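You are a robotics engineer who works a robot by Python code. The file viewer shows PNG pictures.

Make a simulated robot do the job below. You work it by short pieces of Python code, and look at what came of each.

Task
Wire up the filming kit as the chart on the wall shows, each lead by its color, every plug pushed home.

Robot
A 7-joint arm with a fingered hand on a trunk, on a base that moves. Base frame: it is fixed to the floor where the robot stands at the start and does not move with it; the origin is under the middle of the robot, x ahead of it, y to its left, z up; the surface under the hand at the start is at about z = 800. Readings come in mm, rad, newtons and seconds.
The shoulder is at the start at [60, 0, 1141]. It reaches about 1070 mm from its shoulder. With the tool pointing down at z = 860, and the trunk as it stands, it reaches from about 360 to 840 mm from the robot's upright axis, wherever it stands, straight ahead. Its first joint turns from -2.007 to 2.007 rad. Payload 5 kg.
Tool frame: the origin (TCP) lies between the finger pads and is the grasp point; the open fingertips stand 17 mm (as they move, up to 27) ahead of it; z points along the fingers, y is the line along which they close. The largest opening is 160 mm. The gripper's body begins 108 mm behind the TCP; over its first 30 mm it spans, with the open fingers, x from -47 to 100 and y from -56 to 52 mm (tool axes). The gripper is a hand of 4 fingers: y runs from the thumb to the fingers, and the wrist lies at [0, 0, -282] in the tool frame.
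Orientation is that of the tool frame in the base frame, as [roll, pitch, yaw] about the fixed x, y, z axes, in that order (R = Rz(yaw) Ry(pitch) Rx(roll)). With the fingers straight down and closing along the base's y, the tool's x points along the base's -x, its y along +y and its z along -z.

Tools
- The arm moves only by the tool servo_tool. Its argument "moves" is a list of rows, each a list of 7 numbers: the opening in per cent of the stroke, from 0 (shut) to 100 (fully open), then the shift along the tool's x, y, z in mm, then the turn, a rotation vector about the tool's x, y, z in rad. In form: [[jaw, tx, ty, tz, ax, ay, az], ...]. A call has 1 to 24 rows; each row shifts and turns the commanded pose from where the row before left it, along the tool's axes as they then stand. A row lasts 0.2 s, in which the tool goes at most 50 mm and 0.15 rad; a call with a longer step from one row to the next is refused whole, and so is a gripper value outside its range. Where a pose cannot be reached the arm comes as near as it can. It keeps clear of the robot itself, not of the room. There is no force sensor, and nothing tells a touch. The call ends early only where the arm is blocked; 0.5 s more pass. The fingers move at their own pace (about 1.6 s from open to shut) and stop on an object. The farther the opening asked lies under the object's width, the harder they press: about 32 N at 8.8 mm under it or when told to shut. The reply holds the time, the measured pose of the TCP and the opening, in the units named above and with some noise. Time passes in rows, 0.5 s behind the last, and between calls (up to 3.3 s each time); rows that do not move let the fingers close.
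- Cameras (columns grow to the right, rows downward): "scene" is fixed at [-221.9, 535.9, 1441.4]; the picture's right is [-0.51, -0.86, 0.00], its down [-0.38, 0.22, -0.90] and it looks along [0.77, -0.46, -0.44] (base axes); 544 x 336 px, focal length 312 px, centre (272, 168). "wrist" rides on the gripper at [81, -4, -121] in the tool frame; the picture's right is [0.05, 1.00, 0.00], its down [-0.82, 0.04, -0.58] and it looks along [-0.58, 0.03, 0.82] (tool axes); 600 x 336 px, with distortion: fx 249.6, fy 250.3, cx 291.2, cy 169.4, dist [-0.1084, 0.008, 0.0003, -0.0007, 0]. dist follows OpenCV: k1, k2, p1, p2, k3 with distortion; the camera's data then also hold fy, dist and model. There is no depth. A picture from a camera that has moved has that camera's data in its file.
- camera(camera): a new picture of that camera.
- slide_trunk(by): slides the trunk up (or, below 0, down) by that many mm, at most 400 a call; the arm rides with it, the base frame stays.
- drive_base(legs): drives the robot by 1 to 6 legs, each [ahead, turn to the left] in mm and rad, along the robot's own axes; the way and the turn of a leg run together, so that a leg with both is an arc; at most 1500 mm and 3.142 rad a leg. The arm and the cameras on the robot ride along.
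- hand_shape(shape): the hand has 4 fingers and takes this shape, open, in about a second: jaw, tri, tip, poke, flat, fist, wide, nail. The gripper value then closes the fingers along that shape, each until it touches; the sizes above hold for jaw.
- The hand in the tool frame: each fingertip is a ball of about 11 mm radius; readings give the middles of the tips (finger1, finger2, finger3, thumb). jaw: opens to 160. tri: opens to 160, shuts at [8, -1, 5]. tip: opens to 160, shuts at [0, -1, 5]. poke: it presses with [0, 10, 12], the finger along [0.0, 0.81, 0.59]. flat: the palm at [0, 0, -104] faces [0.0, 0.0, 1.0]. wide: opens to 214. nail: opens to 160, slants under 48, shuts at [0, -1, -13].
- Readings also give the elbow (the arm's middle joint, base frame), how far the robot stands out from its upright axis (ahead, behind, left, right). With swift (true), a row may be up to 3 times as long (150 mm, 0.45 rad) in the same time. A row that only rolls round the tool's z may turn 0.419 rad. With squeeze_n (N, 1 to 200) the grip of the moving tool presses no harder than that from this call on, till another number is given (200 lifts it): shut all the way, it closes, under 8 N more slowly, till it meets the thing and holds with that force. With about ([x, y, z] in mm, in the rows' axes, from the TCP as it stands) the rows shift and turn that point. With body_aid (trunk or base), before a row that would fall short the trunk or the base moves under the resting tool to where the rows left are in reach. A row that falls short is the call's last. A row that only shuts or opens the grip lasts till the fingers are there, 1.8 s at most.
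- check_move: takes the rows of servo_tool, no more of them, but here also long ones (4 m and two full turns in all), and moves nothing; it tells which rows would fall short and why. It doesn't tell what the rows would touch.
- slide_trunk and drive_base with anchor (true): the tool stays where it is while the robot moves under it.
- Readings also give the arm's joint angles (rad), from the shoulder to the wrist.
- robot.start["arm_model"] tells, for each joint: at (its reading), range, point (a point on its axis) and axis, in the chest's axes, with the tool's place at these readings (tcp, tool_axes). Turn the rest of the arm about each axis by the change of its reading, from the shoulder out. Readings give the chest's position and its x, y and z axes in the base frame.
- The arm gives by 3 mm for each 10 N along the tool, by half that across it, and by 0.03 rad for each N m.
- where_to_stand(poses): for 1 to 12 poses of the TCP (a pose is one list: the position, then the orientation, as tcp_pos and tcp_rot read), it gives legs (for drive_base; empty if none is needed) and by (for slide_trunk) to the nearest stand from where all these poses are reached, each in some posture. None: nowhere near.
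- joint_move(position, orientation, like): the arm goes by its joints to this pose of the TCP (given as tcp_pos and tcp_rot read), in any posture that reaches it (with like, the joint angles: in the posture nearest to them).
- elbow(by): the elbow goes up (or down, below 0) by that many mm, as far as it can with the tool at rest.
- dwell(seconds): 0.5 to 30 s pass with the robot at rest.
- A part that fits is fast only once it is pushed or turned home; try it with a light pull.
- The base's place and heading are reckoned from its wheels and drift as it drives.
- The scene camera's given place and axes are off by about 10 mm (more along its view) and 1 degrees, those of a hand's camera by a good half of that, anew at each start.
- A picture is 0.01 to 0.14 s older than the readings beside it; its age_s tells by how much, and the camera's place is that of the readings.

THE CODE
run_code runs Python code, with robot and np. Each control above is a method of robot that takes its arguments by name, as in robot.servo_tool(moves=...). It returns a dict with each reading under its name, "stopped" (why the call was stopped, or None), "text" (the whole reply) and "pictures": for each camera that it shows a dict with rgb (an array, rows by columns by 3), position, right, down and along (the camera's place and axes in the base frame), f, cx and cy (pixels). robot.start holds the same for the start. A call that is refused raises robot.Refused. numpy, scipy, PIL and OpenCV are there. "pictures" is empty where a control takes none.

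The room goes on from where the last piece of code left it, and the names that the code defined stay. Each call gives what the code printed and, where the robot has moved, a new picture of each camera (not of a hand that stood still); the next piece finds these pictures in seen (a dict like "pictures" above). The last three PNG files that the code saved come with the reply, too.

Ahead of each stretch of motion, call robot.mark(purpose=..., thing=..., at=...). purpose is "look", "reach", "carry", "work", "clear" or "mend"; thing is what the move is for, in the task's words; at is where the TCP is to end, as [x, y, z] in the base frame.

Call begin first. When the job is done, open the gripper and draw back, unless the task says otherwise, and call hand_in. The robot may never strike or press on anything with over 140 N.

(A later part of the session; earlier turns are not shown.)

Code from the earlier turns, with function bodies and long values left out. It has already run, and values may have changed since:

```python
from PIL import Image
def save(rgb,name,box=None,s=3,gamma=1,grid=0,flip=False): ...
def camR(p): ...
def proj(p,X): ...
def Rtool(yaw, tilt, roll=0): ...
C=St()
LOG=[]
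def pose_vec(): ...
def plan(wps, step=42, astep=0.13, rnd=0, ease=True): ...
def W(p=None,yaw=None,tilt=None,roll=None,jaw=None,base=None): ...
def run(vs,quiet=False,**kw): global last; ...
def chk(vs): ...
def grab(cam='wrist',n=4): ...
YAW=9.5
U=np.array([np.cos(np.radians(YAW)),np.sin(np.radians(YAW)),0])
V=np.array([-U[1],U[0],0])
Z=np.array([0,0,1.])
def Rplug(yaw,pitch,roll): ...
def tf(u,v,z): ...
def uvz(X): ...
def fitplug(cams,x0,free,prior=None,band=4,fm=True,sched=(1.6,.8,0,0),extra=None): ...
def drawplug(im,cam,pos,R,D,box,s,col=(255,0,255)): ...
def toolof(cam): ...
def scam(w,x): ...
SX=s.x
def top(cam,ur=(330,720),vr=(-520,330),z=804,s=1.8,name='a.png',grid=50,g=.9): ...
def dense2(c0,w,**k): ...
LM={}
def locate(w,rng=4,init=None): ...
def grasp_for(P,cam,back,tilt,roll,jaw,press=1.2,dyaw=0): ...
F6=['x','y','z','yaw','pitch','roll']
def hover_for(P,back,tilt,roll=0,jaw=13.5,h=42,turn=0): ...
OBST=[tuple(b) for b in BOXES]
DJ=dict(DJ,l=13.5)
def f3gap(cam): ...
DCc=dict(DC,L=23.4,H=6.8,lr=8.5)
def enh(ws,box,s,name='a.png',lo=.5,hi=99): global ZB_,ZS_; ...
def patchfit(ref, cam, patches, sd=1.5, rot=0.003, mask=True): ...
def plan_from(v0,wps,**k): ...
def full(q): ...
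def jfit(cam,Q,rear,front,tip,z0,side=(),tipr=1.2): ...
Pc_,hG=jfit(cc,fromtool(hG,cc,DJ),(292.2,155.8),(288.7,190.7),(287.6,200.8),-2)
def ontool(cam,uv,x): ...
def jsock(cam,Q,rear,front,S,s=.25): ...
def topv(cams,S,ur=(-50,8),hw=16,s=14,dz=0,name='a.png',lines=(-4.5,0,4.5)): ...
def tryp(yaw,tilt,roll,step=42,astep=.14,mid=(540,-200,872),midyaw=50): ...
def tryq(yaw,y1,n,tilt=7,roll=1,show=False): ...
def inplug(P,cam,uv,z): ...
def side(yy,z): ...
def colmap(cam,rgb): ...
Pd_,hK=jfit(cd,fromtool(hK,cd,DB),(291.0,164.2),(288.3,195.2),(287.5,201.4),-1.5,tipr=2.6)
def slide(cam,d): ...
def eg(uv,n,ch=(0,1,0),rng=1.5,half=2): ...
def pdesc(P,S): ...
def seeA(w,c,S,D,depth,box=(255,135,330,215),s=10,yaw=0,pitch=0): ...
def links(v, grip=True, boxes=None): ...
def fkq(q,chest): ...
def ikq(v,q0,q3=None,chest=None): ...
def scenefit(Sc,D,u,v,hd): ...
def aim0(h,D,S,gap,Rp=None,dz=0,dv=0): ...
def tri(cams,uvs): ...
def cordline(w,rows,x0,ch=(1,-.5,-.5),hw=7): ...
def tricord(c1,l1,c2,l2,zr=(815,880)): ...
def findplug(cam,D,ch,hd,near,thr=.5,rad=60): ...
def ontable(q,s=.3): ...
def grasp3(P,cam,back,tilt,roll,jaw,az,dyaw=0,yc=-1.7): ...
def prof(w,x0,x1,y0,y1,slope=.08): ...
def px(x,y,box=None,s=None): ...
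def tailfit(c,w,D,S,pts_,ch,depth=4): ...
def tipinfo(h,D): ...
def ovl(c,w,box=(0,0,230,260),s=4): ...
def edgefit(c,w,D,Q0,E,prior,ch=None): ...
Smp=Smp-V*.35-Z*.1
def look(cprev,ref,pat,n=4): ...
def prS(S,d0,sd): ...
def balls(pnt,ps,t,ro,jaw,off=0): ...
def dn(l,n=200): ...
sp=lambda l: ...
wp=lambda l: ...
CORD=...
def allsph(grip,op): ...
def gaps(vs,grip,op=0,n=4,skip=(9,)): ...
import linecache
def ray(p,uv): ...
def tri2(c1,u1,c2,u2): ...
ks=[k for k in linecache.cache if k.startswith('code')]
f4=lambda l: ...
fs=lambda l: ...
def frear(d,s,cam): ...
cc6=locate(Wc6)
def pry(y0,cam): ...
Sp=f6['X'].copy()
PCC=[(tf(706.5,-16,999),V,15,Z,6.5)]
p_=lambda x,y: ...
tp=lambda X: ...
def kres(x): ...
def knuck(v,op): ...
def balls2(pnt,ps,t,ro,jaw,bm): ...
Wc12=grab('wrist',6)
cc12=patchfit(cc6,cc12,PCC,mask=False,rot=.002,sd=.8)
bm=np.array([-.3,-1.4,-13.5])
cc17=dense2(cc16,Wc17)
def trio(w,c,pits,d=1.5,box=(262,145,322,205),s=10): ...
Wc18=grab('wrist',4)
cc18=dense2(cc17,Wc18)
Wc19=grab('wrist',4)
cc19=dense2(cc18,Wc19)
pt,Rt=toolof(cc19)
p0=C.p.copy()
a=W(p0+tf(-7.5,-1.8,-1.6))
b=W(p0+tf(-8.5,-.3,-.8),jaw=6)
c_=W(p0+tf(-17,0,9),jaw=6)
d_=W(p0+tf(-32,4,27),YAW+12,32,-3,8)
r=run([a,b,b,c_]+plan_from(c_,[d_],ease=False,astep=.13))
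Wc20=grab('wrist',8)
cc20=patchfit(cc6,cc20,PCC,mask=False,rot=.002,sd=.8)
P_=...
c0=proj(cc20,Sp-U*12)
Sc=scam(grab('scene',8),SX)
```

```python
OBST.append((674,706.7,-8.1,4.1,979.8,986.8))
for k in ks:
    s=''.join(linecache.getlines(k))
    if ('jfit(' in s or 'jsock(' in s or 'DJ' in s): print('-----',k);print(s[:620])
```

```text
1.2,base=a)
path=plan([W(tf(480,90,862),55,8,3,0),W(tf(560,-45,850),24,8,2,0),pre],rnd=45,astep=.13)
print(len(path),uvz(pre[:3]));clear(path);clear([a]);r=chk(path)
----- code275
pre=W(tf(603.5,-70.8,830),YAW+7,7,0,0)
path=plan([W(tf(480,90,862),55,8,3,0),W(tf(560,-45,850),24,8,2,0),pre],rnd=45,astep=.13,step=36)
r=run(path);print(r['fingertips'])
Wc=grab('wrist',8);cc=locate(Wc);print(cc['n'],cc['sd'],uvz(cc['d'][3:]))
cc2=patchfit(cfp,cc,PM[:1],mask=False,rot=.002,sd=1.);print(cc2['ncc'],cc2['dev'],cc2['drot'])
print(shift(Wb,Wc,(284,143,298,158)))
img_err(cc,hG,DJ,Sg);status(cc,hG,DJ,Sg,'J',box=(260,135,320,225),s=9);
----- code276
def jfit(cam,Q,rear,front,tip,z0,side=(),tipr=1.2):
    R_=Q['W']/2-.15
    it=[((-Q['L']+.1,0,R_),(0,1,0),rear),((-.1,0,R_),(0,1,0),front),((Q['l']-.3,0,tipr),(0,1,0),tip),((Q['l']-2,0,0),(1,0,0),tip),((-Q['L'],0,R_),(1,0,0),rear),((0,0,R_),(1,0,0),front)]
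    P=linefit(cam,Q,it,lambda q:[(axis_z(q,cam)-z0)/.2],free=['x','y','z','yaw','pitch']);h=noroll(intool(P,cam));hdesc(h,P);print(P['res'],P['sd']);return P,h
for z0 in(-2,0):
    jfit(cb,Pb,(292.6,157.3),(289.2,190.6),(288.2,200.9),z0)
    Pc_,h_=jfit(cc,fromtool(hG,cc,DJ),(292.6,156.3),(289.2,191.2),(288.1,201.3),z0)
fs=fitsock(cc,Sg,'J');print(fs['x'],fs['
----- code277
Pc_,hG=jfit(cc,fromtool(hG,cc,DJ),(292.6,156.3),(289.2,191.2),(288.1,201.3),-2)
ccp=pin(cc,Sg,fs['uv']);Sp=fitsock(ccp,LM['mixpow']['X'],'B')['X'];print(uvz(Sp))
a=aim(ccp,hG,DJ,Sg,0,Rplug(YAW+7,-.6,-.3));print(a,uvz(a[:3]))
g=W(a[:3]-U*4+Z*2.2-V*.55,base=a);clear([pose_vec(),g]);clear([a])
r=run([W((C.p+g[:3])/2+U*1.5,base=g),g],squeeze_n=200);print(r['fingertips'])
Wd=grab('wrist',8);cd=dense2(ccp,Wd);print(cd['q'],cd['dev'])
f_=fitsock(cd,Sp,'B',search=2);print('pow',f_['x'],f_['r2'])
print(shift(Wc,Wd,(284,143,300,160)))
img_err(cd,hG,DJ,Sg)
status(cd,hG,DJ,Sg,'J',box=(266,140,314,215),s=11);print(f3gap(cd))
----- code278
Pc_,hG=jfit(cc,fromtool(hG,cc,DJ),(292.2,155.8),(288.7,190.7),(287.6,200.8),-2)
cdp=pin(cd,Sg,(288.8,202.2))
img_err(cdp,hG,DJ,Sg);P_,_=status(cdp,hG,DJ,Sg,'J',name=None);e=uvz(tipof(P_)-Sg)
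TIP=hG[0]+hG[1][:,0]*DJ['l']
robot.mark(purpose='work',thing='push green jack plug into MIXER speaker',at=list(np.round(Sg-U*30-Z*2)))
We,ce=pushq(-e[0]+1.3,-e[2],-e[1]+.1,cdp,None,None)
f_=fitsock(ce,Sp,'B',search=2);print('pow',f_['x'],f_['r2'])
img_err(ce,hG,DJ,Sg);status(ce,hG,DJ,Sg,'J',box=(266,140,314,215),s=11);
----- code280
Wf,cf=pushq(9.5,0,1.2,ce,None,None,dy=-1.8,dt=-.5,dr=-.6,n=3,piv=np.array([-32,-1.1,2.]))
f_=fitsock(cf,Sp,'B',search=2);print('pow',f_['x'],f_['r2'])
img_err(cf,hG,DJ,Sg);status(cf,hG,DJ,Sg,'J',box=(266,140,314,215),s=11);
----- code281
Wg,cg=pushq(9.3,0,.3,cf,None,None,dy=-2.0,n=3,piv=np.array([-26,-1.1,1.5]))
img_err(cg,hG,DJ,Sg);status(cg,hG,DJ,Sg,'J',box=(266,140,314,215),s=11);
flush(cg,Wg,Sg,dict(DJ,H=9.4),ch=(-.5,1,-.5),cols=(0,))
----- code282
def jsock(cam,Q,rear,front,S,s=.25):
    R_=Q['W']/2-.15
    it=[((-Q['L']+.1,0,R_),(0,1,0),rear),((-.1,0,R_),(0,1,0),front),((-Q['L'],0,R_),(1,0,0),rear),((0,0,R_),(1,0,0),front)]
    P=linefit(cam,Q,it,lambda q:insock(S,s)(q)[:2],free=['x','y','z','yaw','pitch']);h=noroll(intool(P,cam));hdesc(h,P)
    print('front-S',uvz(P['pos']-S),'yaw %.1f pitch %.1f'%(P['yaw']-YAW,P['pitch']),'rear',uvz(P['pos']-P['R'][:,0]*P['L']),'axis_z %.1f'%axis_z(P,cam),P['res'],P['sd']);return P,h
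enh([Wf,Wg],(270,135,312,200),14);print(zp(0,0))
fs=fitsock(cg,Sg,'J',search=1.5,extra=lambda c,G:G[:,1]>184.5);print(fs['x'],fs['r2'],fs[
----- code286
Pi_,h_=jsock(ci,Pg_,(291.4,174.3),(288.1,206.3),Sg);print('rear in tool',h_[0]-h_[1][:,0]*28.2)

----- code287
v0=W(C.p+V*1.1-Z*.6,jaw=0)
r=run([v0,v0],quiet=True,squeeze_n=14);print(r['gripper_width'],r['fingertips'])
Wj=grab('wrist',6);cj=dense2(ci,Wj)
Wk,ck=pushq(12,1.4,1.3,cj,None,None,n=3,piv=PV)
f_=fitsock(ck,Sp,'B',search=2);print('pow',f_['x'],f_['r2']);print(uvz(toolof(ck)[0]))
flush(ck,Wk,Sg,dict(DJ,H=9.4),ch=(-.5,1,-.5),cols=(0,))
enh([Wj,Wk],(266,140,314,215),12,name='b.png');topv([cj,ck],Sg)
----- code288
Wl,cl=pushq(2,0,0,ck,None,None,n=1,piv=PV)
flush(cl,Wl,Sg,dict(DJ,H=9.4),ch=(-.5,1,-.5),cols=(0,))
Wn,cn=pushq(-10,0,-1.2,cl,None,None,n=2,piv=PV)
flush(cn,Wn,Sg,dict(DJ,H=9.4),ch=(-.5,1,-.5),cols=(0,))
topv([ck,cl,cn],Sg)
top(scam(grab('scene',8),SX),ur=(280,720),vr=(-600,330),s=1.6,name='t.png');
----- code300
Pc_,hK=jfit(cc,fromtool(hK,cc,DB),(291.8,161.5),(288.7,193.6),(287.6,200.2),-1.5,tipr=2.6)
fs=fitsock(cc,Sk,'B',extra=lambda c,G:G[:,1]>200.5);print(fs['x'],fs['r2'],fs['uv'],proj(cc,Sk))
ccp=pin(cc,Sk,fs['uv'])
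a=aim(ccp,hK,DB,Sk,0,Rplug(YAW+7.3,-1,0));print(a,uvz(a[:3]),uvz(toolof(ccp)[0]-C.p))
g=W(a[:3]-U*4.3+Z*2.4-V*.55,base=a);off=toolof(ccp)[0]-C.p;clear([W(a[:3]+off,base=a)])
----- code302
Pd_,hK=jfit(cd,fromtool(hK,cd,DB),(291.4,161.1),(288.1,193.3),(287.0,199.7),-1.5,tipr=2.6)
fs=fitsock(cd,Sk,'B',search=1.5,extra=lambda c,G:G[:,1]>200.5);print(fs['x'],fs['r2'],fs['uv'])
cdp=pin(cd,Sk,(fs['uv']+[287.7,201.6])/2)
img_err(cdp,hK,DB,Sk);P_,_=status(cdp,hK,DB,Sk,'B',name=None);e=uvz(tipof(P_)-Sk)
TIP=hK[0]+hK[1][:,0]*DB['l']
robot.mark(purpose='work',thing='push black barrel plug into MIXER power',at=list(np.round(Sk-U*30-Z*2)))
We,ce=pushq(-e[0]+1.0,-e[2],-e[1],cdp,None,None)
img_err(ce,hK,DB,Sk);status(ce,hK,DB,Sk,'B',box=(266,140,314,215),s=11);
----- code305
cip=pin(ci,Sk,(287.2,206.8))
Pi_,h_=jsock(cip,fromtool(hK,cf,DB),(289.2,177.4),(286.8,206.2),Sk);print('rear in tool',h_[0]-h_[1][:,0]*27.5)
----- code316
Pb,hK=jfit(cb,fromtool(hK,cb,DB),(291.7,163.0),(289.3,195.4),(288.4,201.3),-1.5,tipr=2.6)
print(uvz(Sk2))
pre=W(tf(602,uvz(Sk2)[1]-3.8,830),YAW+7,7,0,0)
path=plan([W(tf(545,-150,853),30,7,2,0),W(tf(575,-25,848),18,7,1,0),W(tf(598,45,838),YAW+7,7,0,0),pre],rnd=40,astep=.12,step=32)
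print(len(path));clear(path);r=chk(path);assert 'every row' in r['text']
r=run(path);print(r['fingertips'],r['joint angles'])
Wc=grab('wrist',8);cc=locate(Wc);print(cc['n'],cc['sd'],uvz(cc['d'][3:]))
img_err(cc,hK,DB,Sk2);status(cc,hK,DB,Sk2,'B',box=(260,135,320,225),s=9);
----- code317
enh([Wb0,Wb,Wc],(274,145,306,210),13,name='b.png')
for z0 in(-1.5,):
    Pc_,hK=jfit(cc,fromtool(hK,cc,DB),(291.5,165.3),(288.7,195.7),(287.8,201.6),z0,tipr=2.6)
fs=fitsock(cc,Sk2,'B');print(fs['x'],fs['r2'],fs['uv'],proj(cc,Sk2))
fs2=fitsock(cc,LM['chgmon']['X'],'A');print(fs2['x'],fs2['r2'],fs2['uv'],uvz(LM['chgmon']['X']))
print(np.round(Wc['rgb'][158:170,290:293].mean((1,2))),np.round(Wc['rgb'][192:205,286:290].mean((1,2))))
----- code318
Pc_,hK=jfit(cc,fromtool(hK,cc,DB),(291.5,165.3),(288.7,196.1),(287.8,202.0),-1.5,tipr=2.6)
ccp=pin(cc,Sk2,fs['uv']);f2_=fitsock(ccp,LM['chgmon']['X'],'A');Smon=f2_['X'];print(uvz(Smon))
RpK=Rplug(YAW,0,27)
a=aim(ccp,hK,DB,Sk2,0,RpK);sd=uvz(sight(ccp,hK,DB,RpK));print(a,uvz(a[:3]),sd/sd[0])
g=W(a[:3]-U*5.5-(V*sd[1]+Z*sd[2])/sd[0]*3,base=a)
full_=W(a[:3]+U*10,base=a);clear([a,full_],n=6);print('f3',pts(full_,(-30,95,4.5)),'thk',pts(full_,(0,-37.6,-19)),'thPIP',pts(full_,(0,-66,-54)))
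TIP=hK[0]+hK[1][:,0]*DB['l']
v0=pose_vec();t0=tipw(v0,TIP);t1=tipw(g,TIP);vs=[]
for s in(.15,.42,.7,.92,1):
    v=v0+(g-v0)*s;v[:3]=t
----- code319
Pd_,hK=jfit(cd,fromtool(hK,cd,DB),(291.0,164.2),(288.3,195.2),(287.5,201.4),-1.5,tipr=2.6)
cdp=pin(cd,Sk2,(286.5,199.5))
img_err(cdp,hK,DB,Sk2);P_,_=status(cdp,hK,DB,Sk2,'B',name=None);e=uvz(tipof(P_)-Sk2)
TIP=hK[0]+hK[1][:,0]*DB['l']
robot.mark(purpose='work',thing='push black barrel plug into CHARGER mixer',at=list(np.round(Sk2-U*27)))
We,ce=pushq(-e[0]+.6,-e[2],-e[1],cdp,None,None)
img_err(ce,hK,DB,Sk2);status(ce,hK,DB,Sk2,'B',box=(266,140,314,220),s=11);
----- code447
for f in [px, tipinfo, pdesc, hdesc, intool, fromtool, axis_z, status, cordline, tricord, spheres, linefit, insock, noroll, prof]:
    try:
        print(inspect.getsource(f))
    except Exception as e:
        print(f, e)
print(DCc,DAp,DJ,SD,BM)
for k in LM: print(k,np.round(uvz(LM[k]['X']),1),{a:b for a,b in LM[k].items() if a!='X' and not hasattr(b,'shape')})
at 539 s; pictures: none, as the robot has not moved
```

```python
for v,r_ in LOG[:-95]:
    if r_['clock']>60: print(r_['clock'],np.round(uvz(v[:3]),1),np.round(v[3:]-[YAW,0,0,0],1),r_['gripper_width'])
```

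```text
7   22.9   14.     0. ] 3.0
172.1 [ 639.6 -389.7  827.3] [-354.7   22.9   14.     0. ] 3.1
173.4 [ 636.7 -387.1  827.1] [-366.9   23.     6.9    0. ] 1.1
174.6 [ 636.7 -389.1  827.1] [-367.9   23.     6.2    0. ] 0.7
175.5 [ 641.7 -388.9  827.2] [-367.9   23.     6.2    0. ] 1.1
176.1 [ 646.2 -388.9  827.4] [-367.9   23.     6.2    0. ] 0.7
176.8 [ 647.3 -389.8  827.4] [-364.3   23.     3.2    0. ] 0.2
177.7 [ 650.5 -389.8  826.4] [-364.3   23.     3.2    0. ] 0.1
178.2 [ 647.9 -389.8  827.4] [-364.3   23.     3.2    0. ] 0.1
179.9 [ 611.  -414.   807.8] [-368.   12.   10.    0.] 0.1
181.0 [ 611.  -414.   807.8] [-368.    12.    10.    13.5] 21.2
182.3 [ 600.4 -412.7  801.9] [-376.3   12.     2.8   14. ] 22.3
184.1 [ 601.7 -413.1  801.9] [-376.3   12.     2.8    0. ] 3.8
185.7 [ 604.7 -395.1  834.9] [-365.3   12.     1.5    0. ] 2.7
186.8 [ 629.3 -390.   828. ] [-364.7    9.9    3.8    0. ] 2.7
187.4 [ 631.9 -388.8  825. ] [-364.7    9.9    3.8    0. ] 2.3
188.1 [ 635.4 -389.2  826.3] [-364.7    9.9    3.8    0. ] 0.8
189.2 [ 639.8 -390.   826.3] [-362.7    9.9    3.8    0. ] 0.6
190.9 [ 606.  -414.   806.6] [-373.   14.   10.    0.] 0.0
192.4 [ 606.  -414.   806.6] [-373.   14.   10.    7.] 10.5
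193.9 [ 600. -376.  836.] [-364.   22.    5.   10.] 14.3
195.2 [ 609.9 -378.1  804.1] [-361.    14.     8.5   10. ] 15.7
196.7 [ 609.4 -378.1  801.9] [-361.    14.     8.5    0. ] 0.0
198.7 [ 601.4 -393.1  833.9] [-356.    14.     8.5    0. ] 0.0
199.8 [ 611. -380.  834.] [-353.    20.     6.5   14. ] 20.1
201.1 [ 627.6 -379.1  803.3] [-355.5   26.     6.    16. ] 24.9
203.0 [ 629.4 -379.1  803.3] [-355.5   26.     6.     0. ] 6.2
204.5 [ 615.4 -394.1  833.3] [-362.5   24.     6.     0. ] 3.7
205.6 [ 615.4 -394.1  833.3] [-362.5   24.     6.     0. ] 2.0
207.7 [ 626.  -390.7  829. ] [-362.8   21.2    5.     0. ] 2.2
208.4 [ 630.3 -389.1  827. ] [-362.8   21.2    5.     0. ] 2.2
209.2 [ 631.5 -390.3  827.3] [-362.8   21.2    5.     0. ] 2.0
209.7 [ 631.7 -389.5  827.3] [-362.8   21.2    5.     0. ] 2.0
210.5 [ 634.9 -389.4  827.4] [-362.8   21.2    5.     0. ] 1.2
211.4 [ 639.8 -389.7  827.2] [-361.6   21.2    5.     0. ] 0.8
212.0 [ 643.6 -389.7  827. ] [-361.6   21.2    5.     0. ] 0.8
212.6 [ 645.8 -389.7  827. ] [-361.6   21.2    5.     0. ] 0.8
213.2 [ 635.6 -389.7  826.8] [-361.6   21.2    5.     0. ] 0.0
215.6 [ 545. -365.  875.] [-353.6   12.     6.    17. ] 26.5
220.8 [ 463.9 -202.7  885.3] [-163.7    2.2    0.1   19. ] 29.0
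223.1 [ 452.9 -150.5  842.2] [-94.6   1.   -0.7  19. ] 29.0
224.4 [ 452.8 -148.5  801.1] [-91.7  -1.   -0.5  19. ] 29.0
226.0 [ 452.8 -148.5  800.1] [-91.7  -1.   -1.2   0. ] 16.0
227.7 [ 477.8 -148.5  838.1] [-77.7  -1.    0.    0. ] 11.9
228.8 [ 477.8 -148.5  807.3] [-77.7   0.    8.    0. ] 10.8
230.3 [ 477.8 -148.5  807.3] [-77.7   0.    8.   15.5] 25.0
232.7 [ 476.  -147.2  806.2] [-81.8   6.    2.    0. ] 11.2
234.2 [ 498.  -147.2  841.2] [-65.8   6.    2.    0. ] 9.3
237.1 [ 597. -168.  836.] [8. 6. 2. 0.] 9.3
238.0 [ 618.1 -165.2  829.7] [7.3 5.5 1.9 0. ] 9.3
238.8 [ 622.4 -164.1  826.8] [7.3 5.5 1.9 0. ] 7.8
239.7 [ 627.4 -164.1  826.6] [7.3 5.5 1.9 0. ] 7.3
240.6 [ 630.1 -163.   826.3] [5.7 5.5 1.9 0. ] 7.5
242.2 [ 625.1 -163.   827.3] [ 5.7  5.5  1.9 13. ] 21.0
243.2 [ 614.  -164.7  820.8] [ 5.   8.5  1.2 13. ] 21.0
245.0 [ 613.  -162.8  821. ] [5.5 8.5 1.2 0. ] 0.0
246.1 [ 622.  -161.6  821. ] [5.5 8.5 1.2 0. ] 0.0
247.8 [ 626.8 -161.4  821. ] [5.5 8.5 1.2 0. ] 0.0
248.6 [ 626.8 -160.9  824. ] [3.9 8.5 1.2 0. ] 0.0
249.0 [ 627.6 -160.6  825.4] [3.9 8.5 1.2 0. ] 0.0
250.9 [ 561.5 -135.6  872.9] [-16.5   5.3   0.3  14.2] 21.4
256.2 [437.2 135.9 847.2] [-210.    3.   -3.   16.] 24.2
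257.2 [434.4 138.1 806.8] [-209.2    3.5   -2.    15. ] 24.2
258.9 [435.4 138.6 806.2] [-209.2    3.5   -2.     0. ] 10.3
260.8 [446.3 111.5 854.1] [-189.8    3.5    1.     0. ] 10.0
266.2 [ 572.2 -112.4  847.4] [-5.6  3.4 -0.6  0. ] 10.0
267.0 [ 601.4 -116.3  836.7] [ 6.1  3.1 -2.   0. ] 10.0
267.7 [ 617.3 -117.6  830.5] [ 6.   3.1 -2.6  0. ] 8.4
268.4 [ 622.3 -118.2  827.4] [ 6.   3.1 -2.6  0. ] 8.2
268.8 [ 622.5 -116.9  827.7] [ 6.   3.1 -2.6  0. ] 8.1
269.9 [ 629.8 -116.   827.4] [ 5.6  3.1 -2.6  0. ] 7.8
271.5 [ 624.8 -116.   828. ] [ 5.6  3.1 -2.6 13. ] 21.6
272.3 [ 613.6 -115.2  824.8] [ 5.   8.5  0.5 13. ] 21.7
274.0 [ 613.6 -115.2  824.8] [5.  8.5 0.5 0. ] 0.2
275.1 [ 625.1 -113.5  824.8] [4.2 8.5 0.5 0. ] 0.2
275.8 [ 628.7 -112.9  825. ] [3.7 8.5 0.5 0. ] 0.2
276.7 [ 628.  -110.7  825. ] [3.  8.5 0.5 0. ] 0.2
278.0 [ 617.5 -113.2  825.5] [ 3.   8.5  0.5 10. ] 14.4
280.9 [368.9 222.5 844.2] [74.  8.  3. 10.] 14.2
282.0 [365.4 223.8 801.3] [74.9  8.   4.5 10. ] 14.2
283.7 [366.  223.7 801.1] [74.9  8.   4.5  0. ] 0.6
285.2 [389.4 213.3 843.1] [68.4  8.   4.5  0. ] 0.6
288.1 [603.5 -70.8 830. ] [7. 7. 0. 0.] 0.3
288.9 [616.1 -69.9 824.3] [ 7.1  6.  -0.5  0. ] 0.0
289.6 [622.1 -68.2 822.1] [ 7.1  6.  -0.5  0. ] 0.0
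290.4 [631.5 -66.  822.3] [ 5.3  5.5 -1.1  0. ] 0.0
291.7 [640.8 -64.8 822.3] [ 3.3  5.5 -1.1  0. ] 0.0
292.2 [641.6 -62.6 822. ] [ 2.1  5.5 -1.1  0. ] 0.0
293.7 [636.6 -64.2 822.9] [ 2.1  5.5 -1.1  6.5] 10.5
294.6 [614.8 -66.  820.4] [ 1.5  6.  -0.5  6.5] 10.5
295.6 [614.8 -64.9 819.8] [ 1.5  6.  -0.5  0. ] 0.0
296.7 [626.8 -63.6 821.2] [ 1.5  6.  -0.5  0. ] 0.0
297.2 [628.8 -63.6 821.2] [ 1.5  6.  -0.5  0. ] 0.0
297.9 [618.8 -64.8 821.2] [ 1.5  6.  -0.5  0. ] 0.0
298.9 [620.  -64.8 822. ] [ 1.5  6.  -0.5  6.5] 5.7
301.7 [ 577.6 -325.4  842.2] [63.5  7.   0.  10. ] 15.3
302.9 [ 576.1 -325.   801.3] [63.5  7.   1.5 10. ] 15.3
304.6 [ 576.2 -328.1  801.5] [63.5  7.   1.5  0. ] 1.7
306.5 [ 550.2 -302.1  839.5] [54.5  7.   1.5  0. ] 1.1
309.2 [605.  -22.6 830. ] [7. 7. 0. 0.] 1.1
311.1 [617.9 -21.6 822.8] [ 7.5  7.2 -0.3  0. ] 0.0
311.9 [623.3 -20.5 822.7] [ 7.5  7.2 -0.3  0. ] 0.0
312.7 [630.8 -18.9 822.9] [ 7.   7.2 -0.3  0. ] 0.0
314.4 [626.6 -19.8 823.3] [ 7.   7.2 -0.3  7. ] 11.7
315.3 [614.6 -20.6 821. ] [ 5.6  7.  -0.3  7. ] 11.7
316.6 [614.6 -20.6 821. ] [ 5.6  7.  -0.3  0. ] 0.0
317.8 [628.1 -16.6 821. ] [ 5.2  7.  -0.3  0. ] 0.0
318.2 [628.7 -16.6 824.2] [ 5.2  7.  -0.3  0. ] 0.0
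318.5 [629.5 -16.6 825. ] [ 5.2  7.  -0.3  0. ] 0.0
319.5 [618.7 -17.4 825.4] [ 5.2  7.  -0.3  9. ] 9.4
321.8 [ 514.1 -304.6  844.2] [40.  7.  1. 10.] 15.3
323.2 [ 521.9 -310.8  802.2] [37.7  7.   1.5 10. ] 15.3
324.2 [ 521.2 -311.5  801.7] [37.7  7.   1.5  0. ] 1.9
325.8 [ 527.2 -273.5  835.7] [35.7  7.   1.5  0. ] 1.3
329.1 [602.  100.8 830. ] [7. 7. 0. 0.] 1.1
330.4 [614.4 105.4 824.9] [ 0.2  9.4 26.7  0. ] 0.2
331.1 [621.  106.6 821. ] [ 0.2  9.4 26.7  0. ] 0.2
331.8 [621.9 107.9 821.5] [ 0.2  9.4 26.7  0. ] 0.2
332.4 [624.1 107.8 822.1] [ 0.2  9.4 26.7  0. ] 0.2
333.5 [636.1 108.2 822.4] [ 0.2  9.4 26.7  0. ] 0.2
333.8 [638.6 108.2 822.4] [ 0.2  9.4 26.7  0. ] 0.2
334.5 [627.1 107.9 822.4] [ 0.2  9.4 26.7  0. ] 0.2
335.2 [628.7 107.9 822.4] [ 0.2  9.4 26.7  9. ] 8.2
337.8 [573. 213. 826.] [55. 26.  5. 18.] 27.8
339.5 [571.5 235.5 803.9] [55.  26.   5.   9.5] 14.5
340.9 [573.  237.2 802.3] [70.  24.   3.5 11.5] 19.4
342.2 [572.7 236.4 802.3] [70.  24.   3.5  0. ] 10.0
343.5 [570.7 200.4 826.3] [56.  24.   3.5  0. ] 7.9
345.8 [606.6 147.9 833.8] [ 7.5 21.8  4.3  0. ] 6.6
346.8 [617.3 149.9 828.5] [ 7.8 21.4  4.3  0. ] 6.5
347.8 [623.  150.  826.5] [ 7.8 21.4  4.3  0. ] 6.4
348.7 [627.  150.5 825.8] [ 7.8 21.4  4.3  0. ] 6.1
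349.3 [626.1 150.  825. ] [ 7.8 20.9  4.3  0. ] 4.8
350.3 [633.3 151.3 825.1] [ 7.8 20.9  4.3  0. ] 4.5
351.1 [628.  149.7 825.3] [ 7.3 20.9  4.3  0. ] 4.5
351.5 [626.1 149.9 825.8] [ 7.3 20.9  4.3  0. ] 4.6
352.0 [626.1 148.5 826. ] [ 7.3 20.9  4.3  0. ] 4.5
352.9 [632.4 148.6 826.8] [ 7.3 20.9  4.3  0. ] 4.6
353.7 [635.8 149.3 826.9] [ 7.3 20.9  4.3  0. ] 4.6
354.2 [637.2 149.5 826.7] [ 7.3 20.9  4.3  0. ] 4.6
355.4 [631.6 149.7 827. ] [ 7.3 20.9  4.3 10.5] 17.3
356.3 [617.  149.2 823.3] [ 5.  21.   3.  10.5] 17.2
357.8 [616.1 149.2 823.3] [ 5.  21.   3.   1.4] 0.0
359.3 [629.  153.8 823.3] [ 3.  21.   3.   1.4] 0.0
at 539 s; pictures: none, as the robot has not moved
```

```python
save(Sc['rgb'],'a.png',(135,115,260,195),11,.7,grid=10);save(Wc12['rgb'],'b.png',(150,150,450,336),4.5,.6,grid=20)
Pg=scenefit(Sc,DJ,381,124,112)
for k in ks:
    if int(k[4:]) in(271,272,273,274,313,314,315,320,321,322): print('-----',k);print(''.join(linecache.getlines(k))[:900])
```

```text
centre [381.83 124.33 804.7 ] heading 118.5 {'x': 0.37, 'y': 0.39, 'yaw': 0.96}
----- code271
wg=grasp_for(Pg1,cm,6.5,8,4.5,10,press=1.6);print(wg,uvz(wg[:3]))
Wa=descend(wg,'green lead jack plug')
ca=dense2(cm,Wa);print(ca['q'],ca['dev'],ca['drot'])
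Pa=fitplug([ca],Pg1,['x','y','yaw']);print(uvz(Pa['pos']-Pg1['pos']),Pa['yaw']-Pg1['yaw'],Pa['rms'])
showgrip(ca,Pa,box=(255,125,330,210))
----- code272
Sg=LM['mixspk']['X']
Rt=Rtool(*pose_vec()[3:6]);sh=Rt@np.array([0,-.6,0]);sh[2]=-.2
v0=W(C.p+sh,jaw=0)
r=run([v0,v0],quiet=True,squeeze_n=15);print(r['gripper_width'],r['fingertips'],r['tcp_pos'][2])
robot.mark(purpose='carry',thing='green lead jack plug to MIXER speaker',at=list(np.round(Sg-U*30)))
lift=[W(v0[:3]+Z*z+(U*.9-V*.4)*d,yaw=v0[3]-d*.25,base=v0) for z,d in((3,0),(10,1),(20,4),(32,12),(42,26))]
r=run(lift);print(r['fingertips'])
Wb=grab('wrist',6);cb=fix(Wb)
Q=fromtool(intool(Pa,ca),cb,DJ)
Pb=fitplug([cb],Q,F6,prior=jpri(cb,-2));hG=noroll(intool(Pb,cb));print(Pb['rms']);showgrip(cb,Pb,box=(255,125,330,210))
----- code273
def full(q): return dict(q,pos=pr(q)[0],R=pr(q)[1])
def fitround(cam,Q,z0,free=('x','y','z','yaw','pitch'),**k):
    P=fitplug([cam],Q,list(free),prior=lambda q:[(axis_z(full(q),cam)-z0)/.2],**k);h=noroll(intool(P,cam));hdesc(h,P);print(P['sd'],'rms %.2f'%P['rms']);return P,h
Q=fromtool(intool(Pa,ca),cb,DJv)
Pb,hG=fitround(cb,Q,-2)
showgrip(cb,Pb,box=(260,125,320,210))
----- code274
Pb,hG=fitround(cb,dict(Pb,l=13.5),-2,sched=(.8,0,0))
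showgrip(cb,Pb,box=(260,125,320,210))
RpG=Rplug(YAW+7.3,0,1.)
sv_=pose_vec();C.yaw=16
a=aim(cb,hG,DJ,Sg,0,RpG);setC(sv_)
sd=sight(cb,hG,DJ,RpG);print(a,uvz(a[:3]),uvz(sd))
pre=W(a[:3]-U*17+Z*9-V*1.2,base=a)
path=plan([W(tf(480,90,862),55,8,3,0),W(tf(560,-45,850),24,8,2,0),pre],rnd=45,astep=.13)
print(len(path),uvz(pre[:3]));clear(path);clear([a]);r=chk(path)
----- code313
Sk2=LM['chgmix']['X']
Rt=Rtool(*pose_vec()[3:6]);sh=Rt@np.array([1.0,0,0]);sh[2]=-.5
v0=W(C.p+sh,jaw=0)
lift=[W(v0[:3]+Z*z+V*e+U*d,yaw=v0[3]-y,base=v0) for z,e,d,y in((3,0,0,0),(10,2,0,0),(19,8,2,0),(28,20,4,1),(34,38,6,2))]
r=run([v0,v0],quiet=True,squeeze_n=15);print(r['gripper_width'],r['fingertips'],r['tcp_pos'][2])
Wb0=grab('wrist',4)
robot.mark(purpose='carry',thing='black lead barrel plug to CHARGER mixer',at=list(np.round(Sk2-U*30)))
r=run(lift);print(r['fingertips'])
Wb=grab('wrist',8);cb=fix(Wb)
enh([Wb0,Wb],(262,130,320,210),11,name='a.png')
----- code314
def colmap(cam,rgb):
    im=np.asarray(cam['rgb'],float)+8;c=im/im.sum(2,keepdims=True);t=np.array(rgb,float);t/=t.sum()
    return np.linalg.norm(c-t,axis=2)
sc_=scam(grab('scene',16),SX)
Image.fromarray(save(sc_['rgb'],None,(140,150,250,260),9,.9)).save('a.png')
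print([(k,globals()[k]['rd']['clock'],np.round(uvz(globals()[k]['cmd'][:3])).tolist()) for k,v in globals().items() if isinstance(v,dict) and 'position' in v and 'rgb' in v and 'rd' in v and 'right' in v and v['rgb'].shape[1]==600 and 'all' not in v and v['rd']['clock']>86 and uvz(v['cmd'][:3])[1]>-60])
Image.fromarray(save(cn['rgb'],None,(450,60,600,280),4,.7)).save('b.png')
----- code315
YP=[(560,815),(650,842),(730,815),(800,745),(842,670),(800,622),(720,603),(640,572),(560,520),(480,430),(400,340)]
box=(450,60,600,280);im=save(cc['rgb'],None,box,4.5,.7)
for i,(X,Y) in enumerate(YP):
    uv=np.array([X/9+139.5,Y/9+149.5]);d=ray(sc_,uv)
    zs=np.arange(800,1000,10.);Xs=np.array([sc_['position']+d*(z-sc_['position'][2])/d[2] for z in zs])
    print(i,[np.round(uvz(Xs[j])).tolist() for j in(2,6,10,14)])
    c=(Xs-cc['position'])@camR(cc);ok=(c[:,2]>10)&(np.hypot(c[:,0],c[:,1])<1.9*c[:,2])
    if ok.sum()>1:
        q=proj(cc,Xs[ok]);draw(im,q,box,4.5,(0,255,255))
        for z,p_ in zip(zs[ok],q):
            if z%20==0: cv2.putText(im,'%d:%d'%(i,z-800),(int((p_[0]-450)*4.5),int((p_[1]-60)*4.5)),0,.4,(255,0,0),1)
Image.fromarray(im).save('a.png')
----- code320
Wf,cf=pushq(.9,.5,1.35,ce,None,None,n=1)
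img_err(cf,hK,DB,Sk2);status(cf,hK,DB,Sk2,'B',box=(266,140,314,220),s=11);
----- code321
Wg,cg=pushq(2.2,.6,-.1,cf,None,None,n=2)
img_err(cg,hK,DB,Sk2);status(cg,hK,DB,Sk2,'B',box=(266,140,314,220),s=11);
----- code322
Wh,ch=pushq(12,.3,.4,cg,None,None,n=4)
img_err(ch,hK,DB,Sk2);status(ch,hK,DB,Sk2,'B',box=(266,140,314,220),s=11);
at 539 s; pictures: a.png, b.png
```

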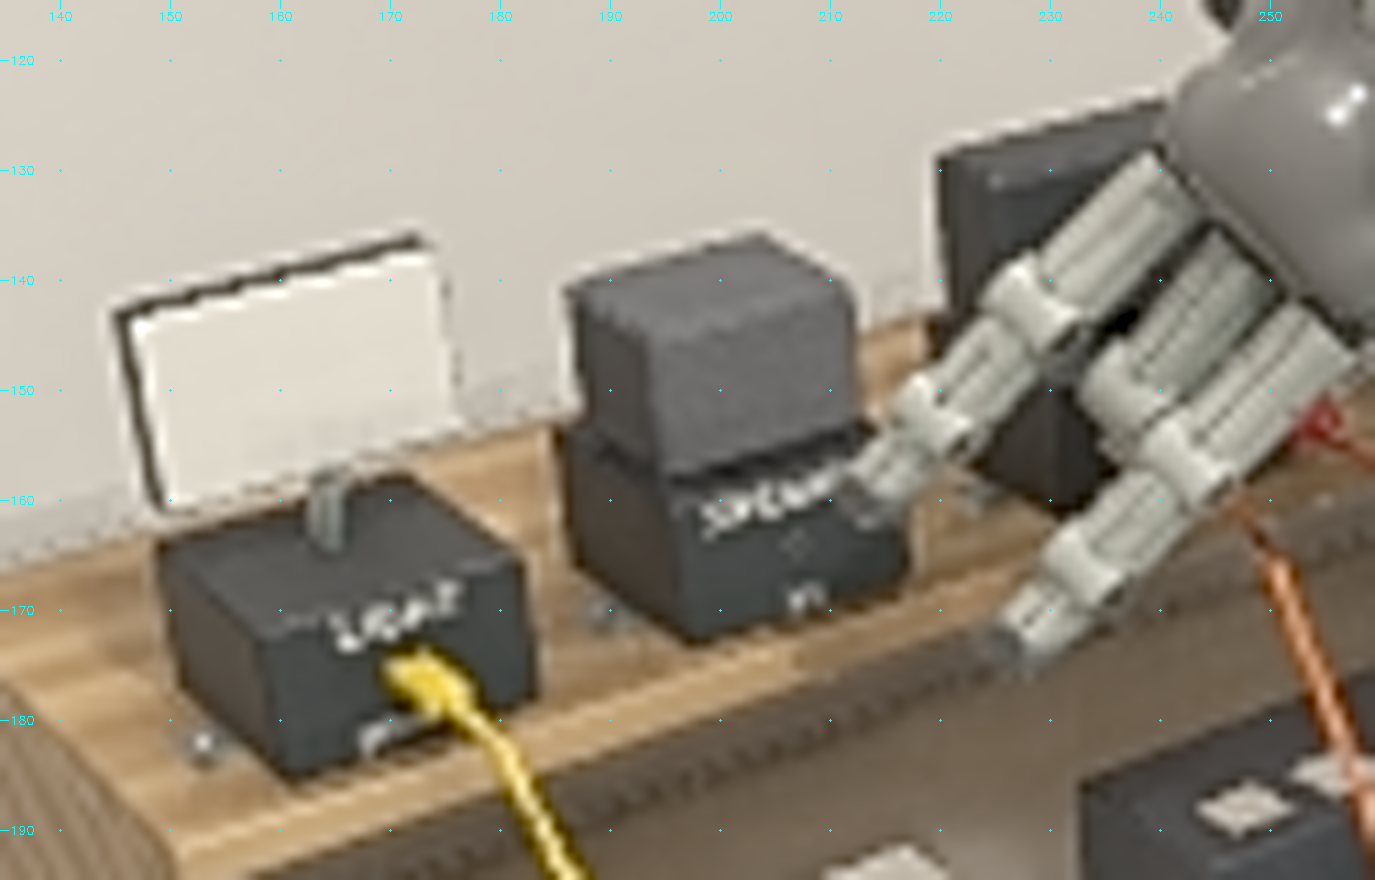

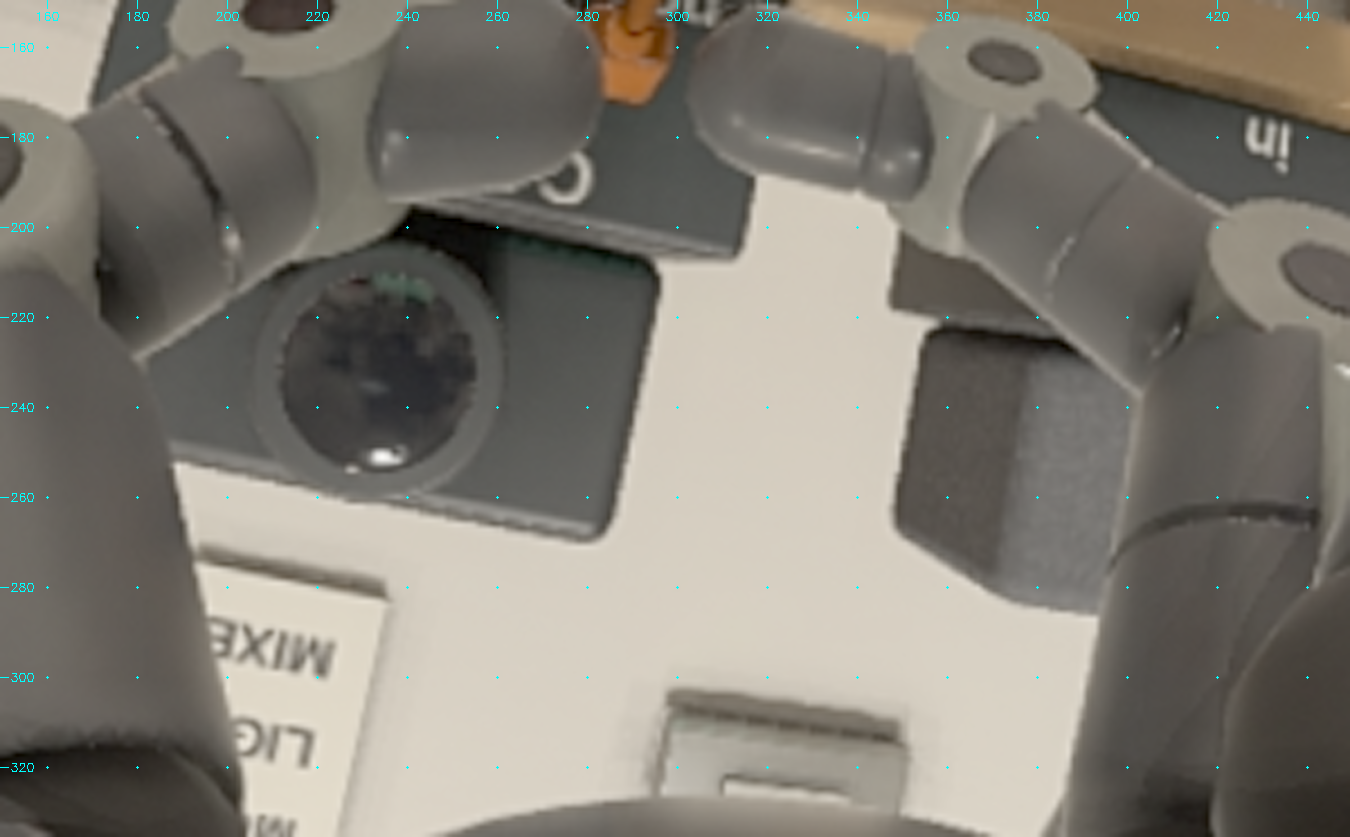

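```python
print('cam',tri2(Sc,(225,130.7),cc12,(284,268.5)),'spk',tri2(Sc,(212.3,141),cc12,(372,281.5)))
def onu(cam,uv,u):
    d=ray(cam,np.array(uv,float));return np.round(uvz(cam['position']+d*(u-cam['position']@U)/(d@U)),1)
print([onu(Sc,q,740) for q in((176.5,153.5),(174.5,137),(150,161.5))],[onu(Sc,q,715) for q in((193.5,145.5),(212.3,141))])
OBST+= [(730,765,-76,18,1007,1072),(700,730,-52,-4,1012,1064),(735,750,200,292,1028,1088)]
CORD['orange']=dn([(675,-2,983),(655,-2,980),(630,-1,969),(595,8,930),(560,20,870),(540,40,835),(555,110,825),(570,160,822),(618,200,824)])
CORD['yellow']=dn([(674,246,983),(652,246,981),(630,243,960),(622,235,900),(635,218,830),(610,190,805)])
Ss=LM['speaker']['X'].copy();print(hG,hK)
for ro in(24,27,30):
    v=aim0(hG,DJ,Ss,-13.5,Rplug(YAW+.5,0,ro));print(np.round(uvz(v[:3]),1),np.round(v[3:6]-[YAW,0,0],1),gaps(v,True,0,5))
hv=hover_for(Pg,6.5,8,3,10,h=46);hv[3]=YAW+115
vs=plan([W(tf(590,55,1020),YAW+35,22,0,9),W(tf(460,105,940),YAW+85,12,2,10),hv],rnd=60,astep=.14,step=46);print(len(vs),uvz(hv[:3]),gaps([pose_vec()]+vs,False,5));chk(vs+[grasp_for(Pg,cc20,6.5,8,4.5,10,press=1.6)])
```

```text
cam (array([ 749.4,   19.3, 1063.3]), np.float64(0.2)) spk (array([ 719.9,   88.3, 1054. ]), np.float64(0.5))
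[array([ 740. ,  208.3, 1034.9]), array([ 740. ,  207.3, 1090.1]), array([ 740. ,  293.3, 1033.3])] [array([ 715. ,  160. , 1057.3]), array([ 715. ,   91.8, 1054.9])]
(array([-21.99,  -1.01,   0.86]), array([[-0.99, -0.01, -0.12],
       [-0.01,  1.  , -0.  ],
       [ 0.12,  0.  , -0.99]])) (array([-27.05,  -1.04,   3.17]), array([[-0.99, -0.  , -0.16],
       [-0.  ,  1.  , -0.  ],
       [ 0.16,  0.  , -0.99]]))
[684.7 123.3 982.3] [ 1.  7. 24.] [(1, 'f3', 8), (5, 'f3k2', 26), (10, 'thk1', 7), (11, 'f3+', 30), (13, 'palm', 28)]
[684.7 123.3 982.4] [ 1.  7. 27.] [(5, 'f3k2', 26), (6, 'f3', 8), (10, 'thk1', 7), (11, 'palm', 28), (11, 'f3', 30)]
[684.7 123.4 982.5] [ 1.   7.1 30. ] [(4, 'f3k1+', 26), (9, 'palm', 28), (10, 'thk1', 7), (10, 'f3', 30), (11, 'thk1', 3)]
15 [383.74 117.04 848.2 ] [(27, 'th', 27), (27, 'th', 'orange'), (29, 'thk1', 'redrel'), (31, 'thk1', 22)]
every row is in reach
fingertips at the last pose, as now bent (base frame): [[282.0, 86.0, 822.0], [347.0, 174.0, 817.0], [245.0, 131.0, 832.0], [376.0, 196.0, 816.0]]
at 539 s; pictures: scene, wrist
```

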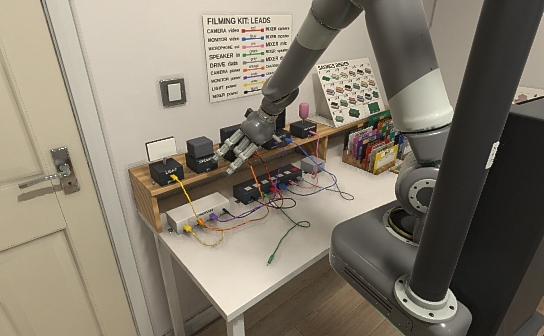

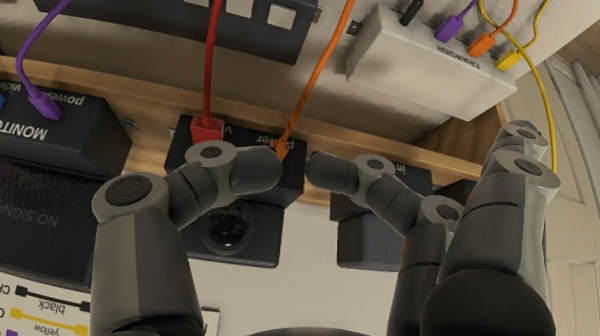

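```python
robot.mark(purpose='reach',thing='green lead',at=list(tf(385,116,801).round()))
for cand in(W(tf(625,20,1018),YAW+14,14,0,9),W(tf(615,25,1015),YAW+15,10,0,9),W(tf(620,25,1012),YAW+15,8,0,9)):
    cm_=dict(cc20);Rt=Rtool(*cand[3:6]);pt0,Rt0=toolof(cc20);cm_['position']=cand[:3]+Rt@Rt0.T@(cc20['position']-pt0);cm_['right'],cm_['down'],cm_['along']=(Rt@Rt0.T@camR(cc20)).T
    print(proj(cm_,Sp),proj(cm_,Sp-U*23),gaps(cand,False,4,2))
```

```text
[242.8  183.27] [247.19 167.24] [(43, 'th', 'orange'), (51, 'th', 27)]
[232.72 196.83] [236.99 180.75] [(44, 'th', 'orange'), (56, 'th', 27)]
[232.53 199.24] [237.09 182.12] [(39, 'th', 'orange'), (50, 'th', 27)]
at 539 s; pictures: none, as the robot has not moved
```

```python
w1=W(tf(630,2,1018),YAW+5,16,0,10)
r=run(plan([w1],ease=False,astep=.14))
Wc21=grab('wrist',12);cc21=locate(Wc21);print(cc21['n'],uvz(toolof(cc21)[0]-C.p),cc21['sd'])
c2=patchfit(cc6,cc21,[(tf(706.5,-9,999),V,9,Z,6.5)],mask=False,rot=.002,sd=.8);print(c2['ncc'],uvz(toolof(c2)[0]-C.p))
c0=proj(cc21,Sp-U*12);bx=(int(c0[0])-24,int(c0[1])-26,int(c0[0])+24,int(c0[1])+34)
enh([Wc21],bx,12);im=np.array(Image.open('a.png'));ims=[im]
for d_ in(6.2,3.2):
    im2=im.copy();R=Rplug(YAW,0,0);drawplug(im2,c2,Sp+U*d_-R[:,0]*6.2,R,DCc,bx,12);ims.append(im2)
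Image.fromarray(np.hstack(ims)).save('a.png')
P_=fitplug([c2],dict(DCc,**dict(zip('xyz',Sp)),yaw=YAW,pitch=0,roll=0),F6,prior=lambda q:prS(Sp,6,3)(q)+[q['pitch']/1.],sched=(1.2,.6,0,0));pdesc(P_,Sp);print(P_['sd'])
```

```text
t 540.4 tcp [621.3, 105.5, 1018.3] err [ 0.27 -0.45  0.3 ] roterr(mrad) [3. 1. 1.] w 15.4 stop None
7 [-0.3  -0.34  0.97] [0.44 0.37 0.46]
[0.96] [-0.27 -0.54  0.67]
front [-2.69  0.26  0.02] tip [3.51 0.14 0.  ] rear [680.44  -1.31 983.15] yaw -1.0 pitch -0.1 roll 0.9
{'x': 0.46, 'y': 0.16, 'z': 0.3, 'yaw': 0.38, 'pitch': 0.57, 'roll': 1.45}
at 540 s; pictures: scene, wrist, a.png
```

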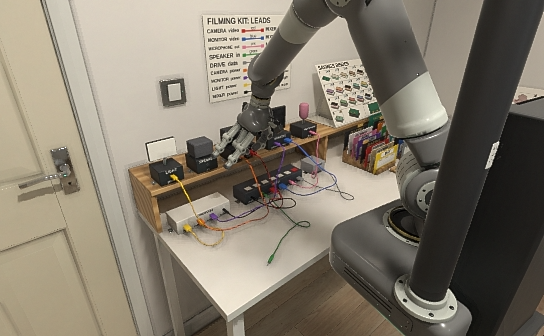

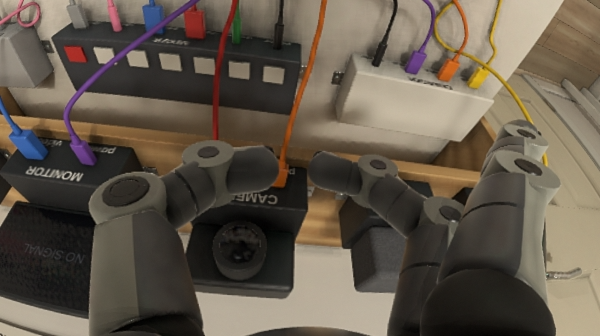

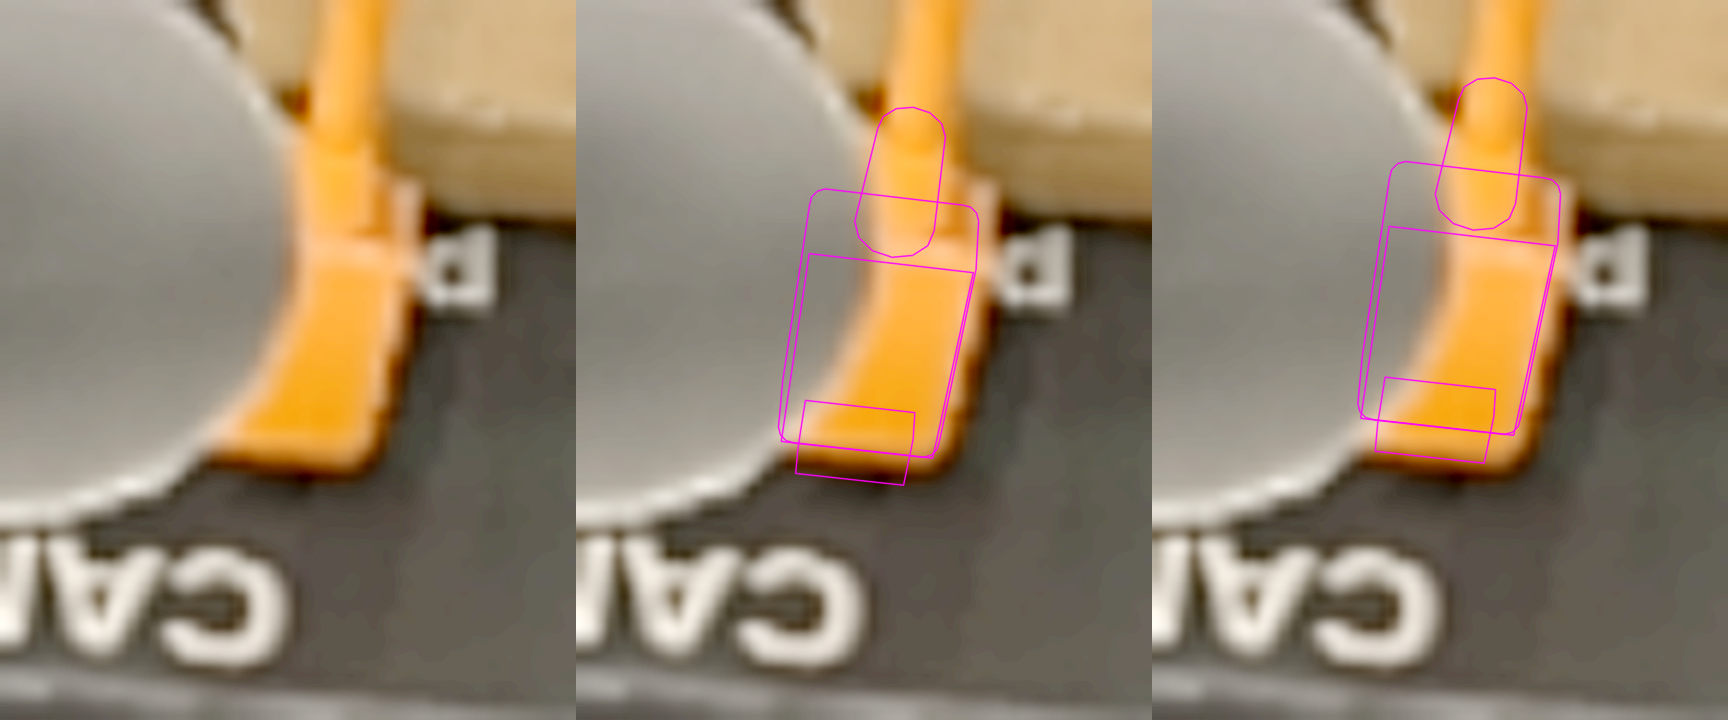

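```python
R=Rplug(YAW,0,0);rgb=Wc21['rgb']
for n_,p in(('front top flush',(-.35,2,3.05)),('front top 1.5 out',(-1.85,2,3.05)),('rim top',(0,2,2.7)),('rear top',(-23.05,2,3.05)),('rear bottom',(-23.05,4.5,-3.05)),('side',(-5,6.1,2.5))): print(n_,proj(c2,Sp+R@p).round(2))
x0=int(round(proj(c2,Sp+R@(-.35,2,3.05))[0]))
for y in range(180,192): print(y,np.round(rgb[y,x0-1:x0+2].mean(0)),round(float(rgb[y,x0-1:x0+2].mean(0)@[.3,.59,.11]),1))
y0=int(round(proj(c2,Sp+R@(-5,6.1,2.5))[1]))
for x in range(280,292): print('x',x,np.round(rgb[y0,x]),round(float(rgb[y0,x]@[.3,.59,.11]),1))
Image.fromarray(save(rgb,None,(266,156,300,198),22,.6)).save('a.png')
c0=proj(cc21,Smp-U*12);bx2=(int(c0[0])-26,int(c0[1])-26,int(c0[0])+26,int(c0[1])+26);seeA(Wc21,cc21,Smp,dict(DCc,L=24.5,W=12.8,H=7.1),6.2,box=bx2,s=12);Image.open('a.png').save('b.png')
Image.fromarray(save(rgb,None,(266,156,300,198),22,.6)).save('a.png')
```

```text
front top flush [279.12 186.25]
front top 1.5 out [279.31 185.29]
rim top [279.1  186.15]
rear top [282.17 170.71]
rear bottom [285.45 165.45]
side [284.3  183.27]
180 [118.  55.  10.] 69.0
181 [118.  54.   9.] 68.2
182 [117.  54.   8.] 67.7
183 [116.  53.   7.] 66.5
184 [115.  53.   8.] 66.9
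185 [112.  55.  15.] 67.8
186 [87. 43. 13.] 52.8
187 [49. 23.  5.] 28.7
188 [17.  7.  0.] 9.1
189 [12.  9.  6.] 9.9
190 [14. 13. 11.] 13.1
191 [18. 16. 14.] 16.4
x 280 [114.  52.   6.] 65.6
x 281 [114.  52.   7.] 65.4
x 282 [114.  53.   8.] 66.0
x 283 [110.  53.  13.] 66.0
x 284 [96. 49. 18.] 59.8
x 285 [56. 26.  6.] 32.8
x 286 [26. 12.  3.] 15.2
x 287 [16. 12.  8.] 12.9
x 288 [17. 16. 14.] 16.0
x 289 [17. 17. 14.] 16.7
x 290 [18. 16. 14.] 16.6
x 291 [21. 20. 18.] 19.9
at 540 s; pictures: b.png, a.png
```

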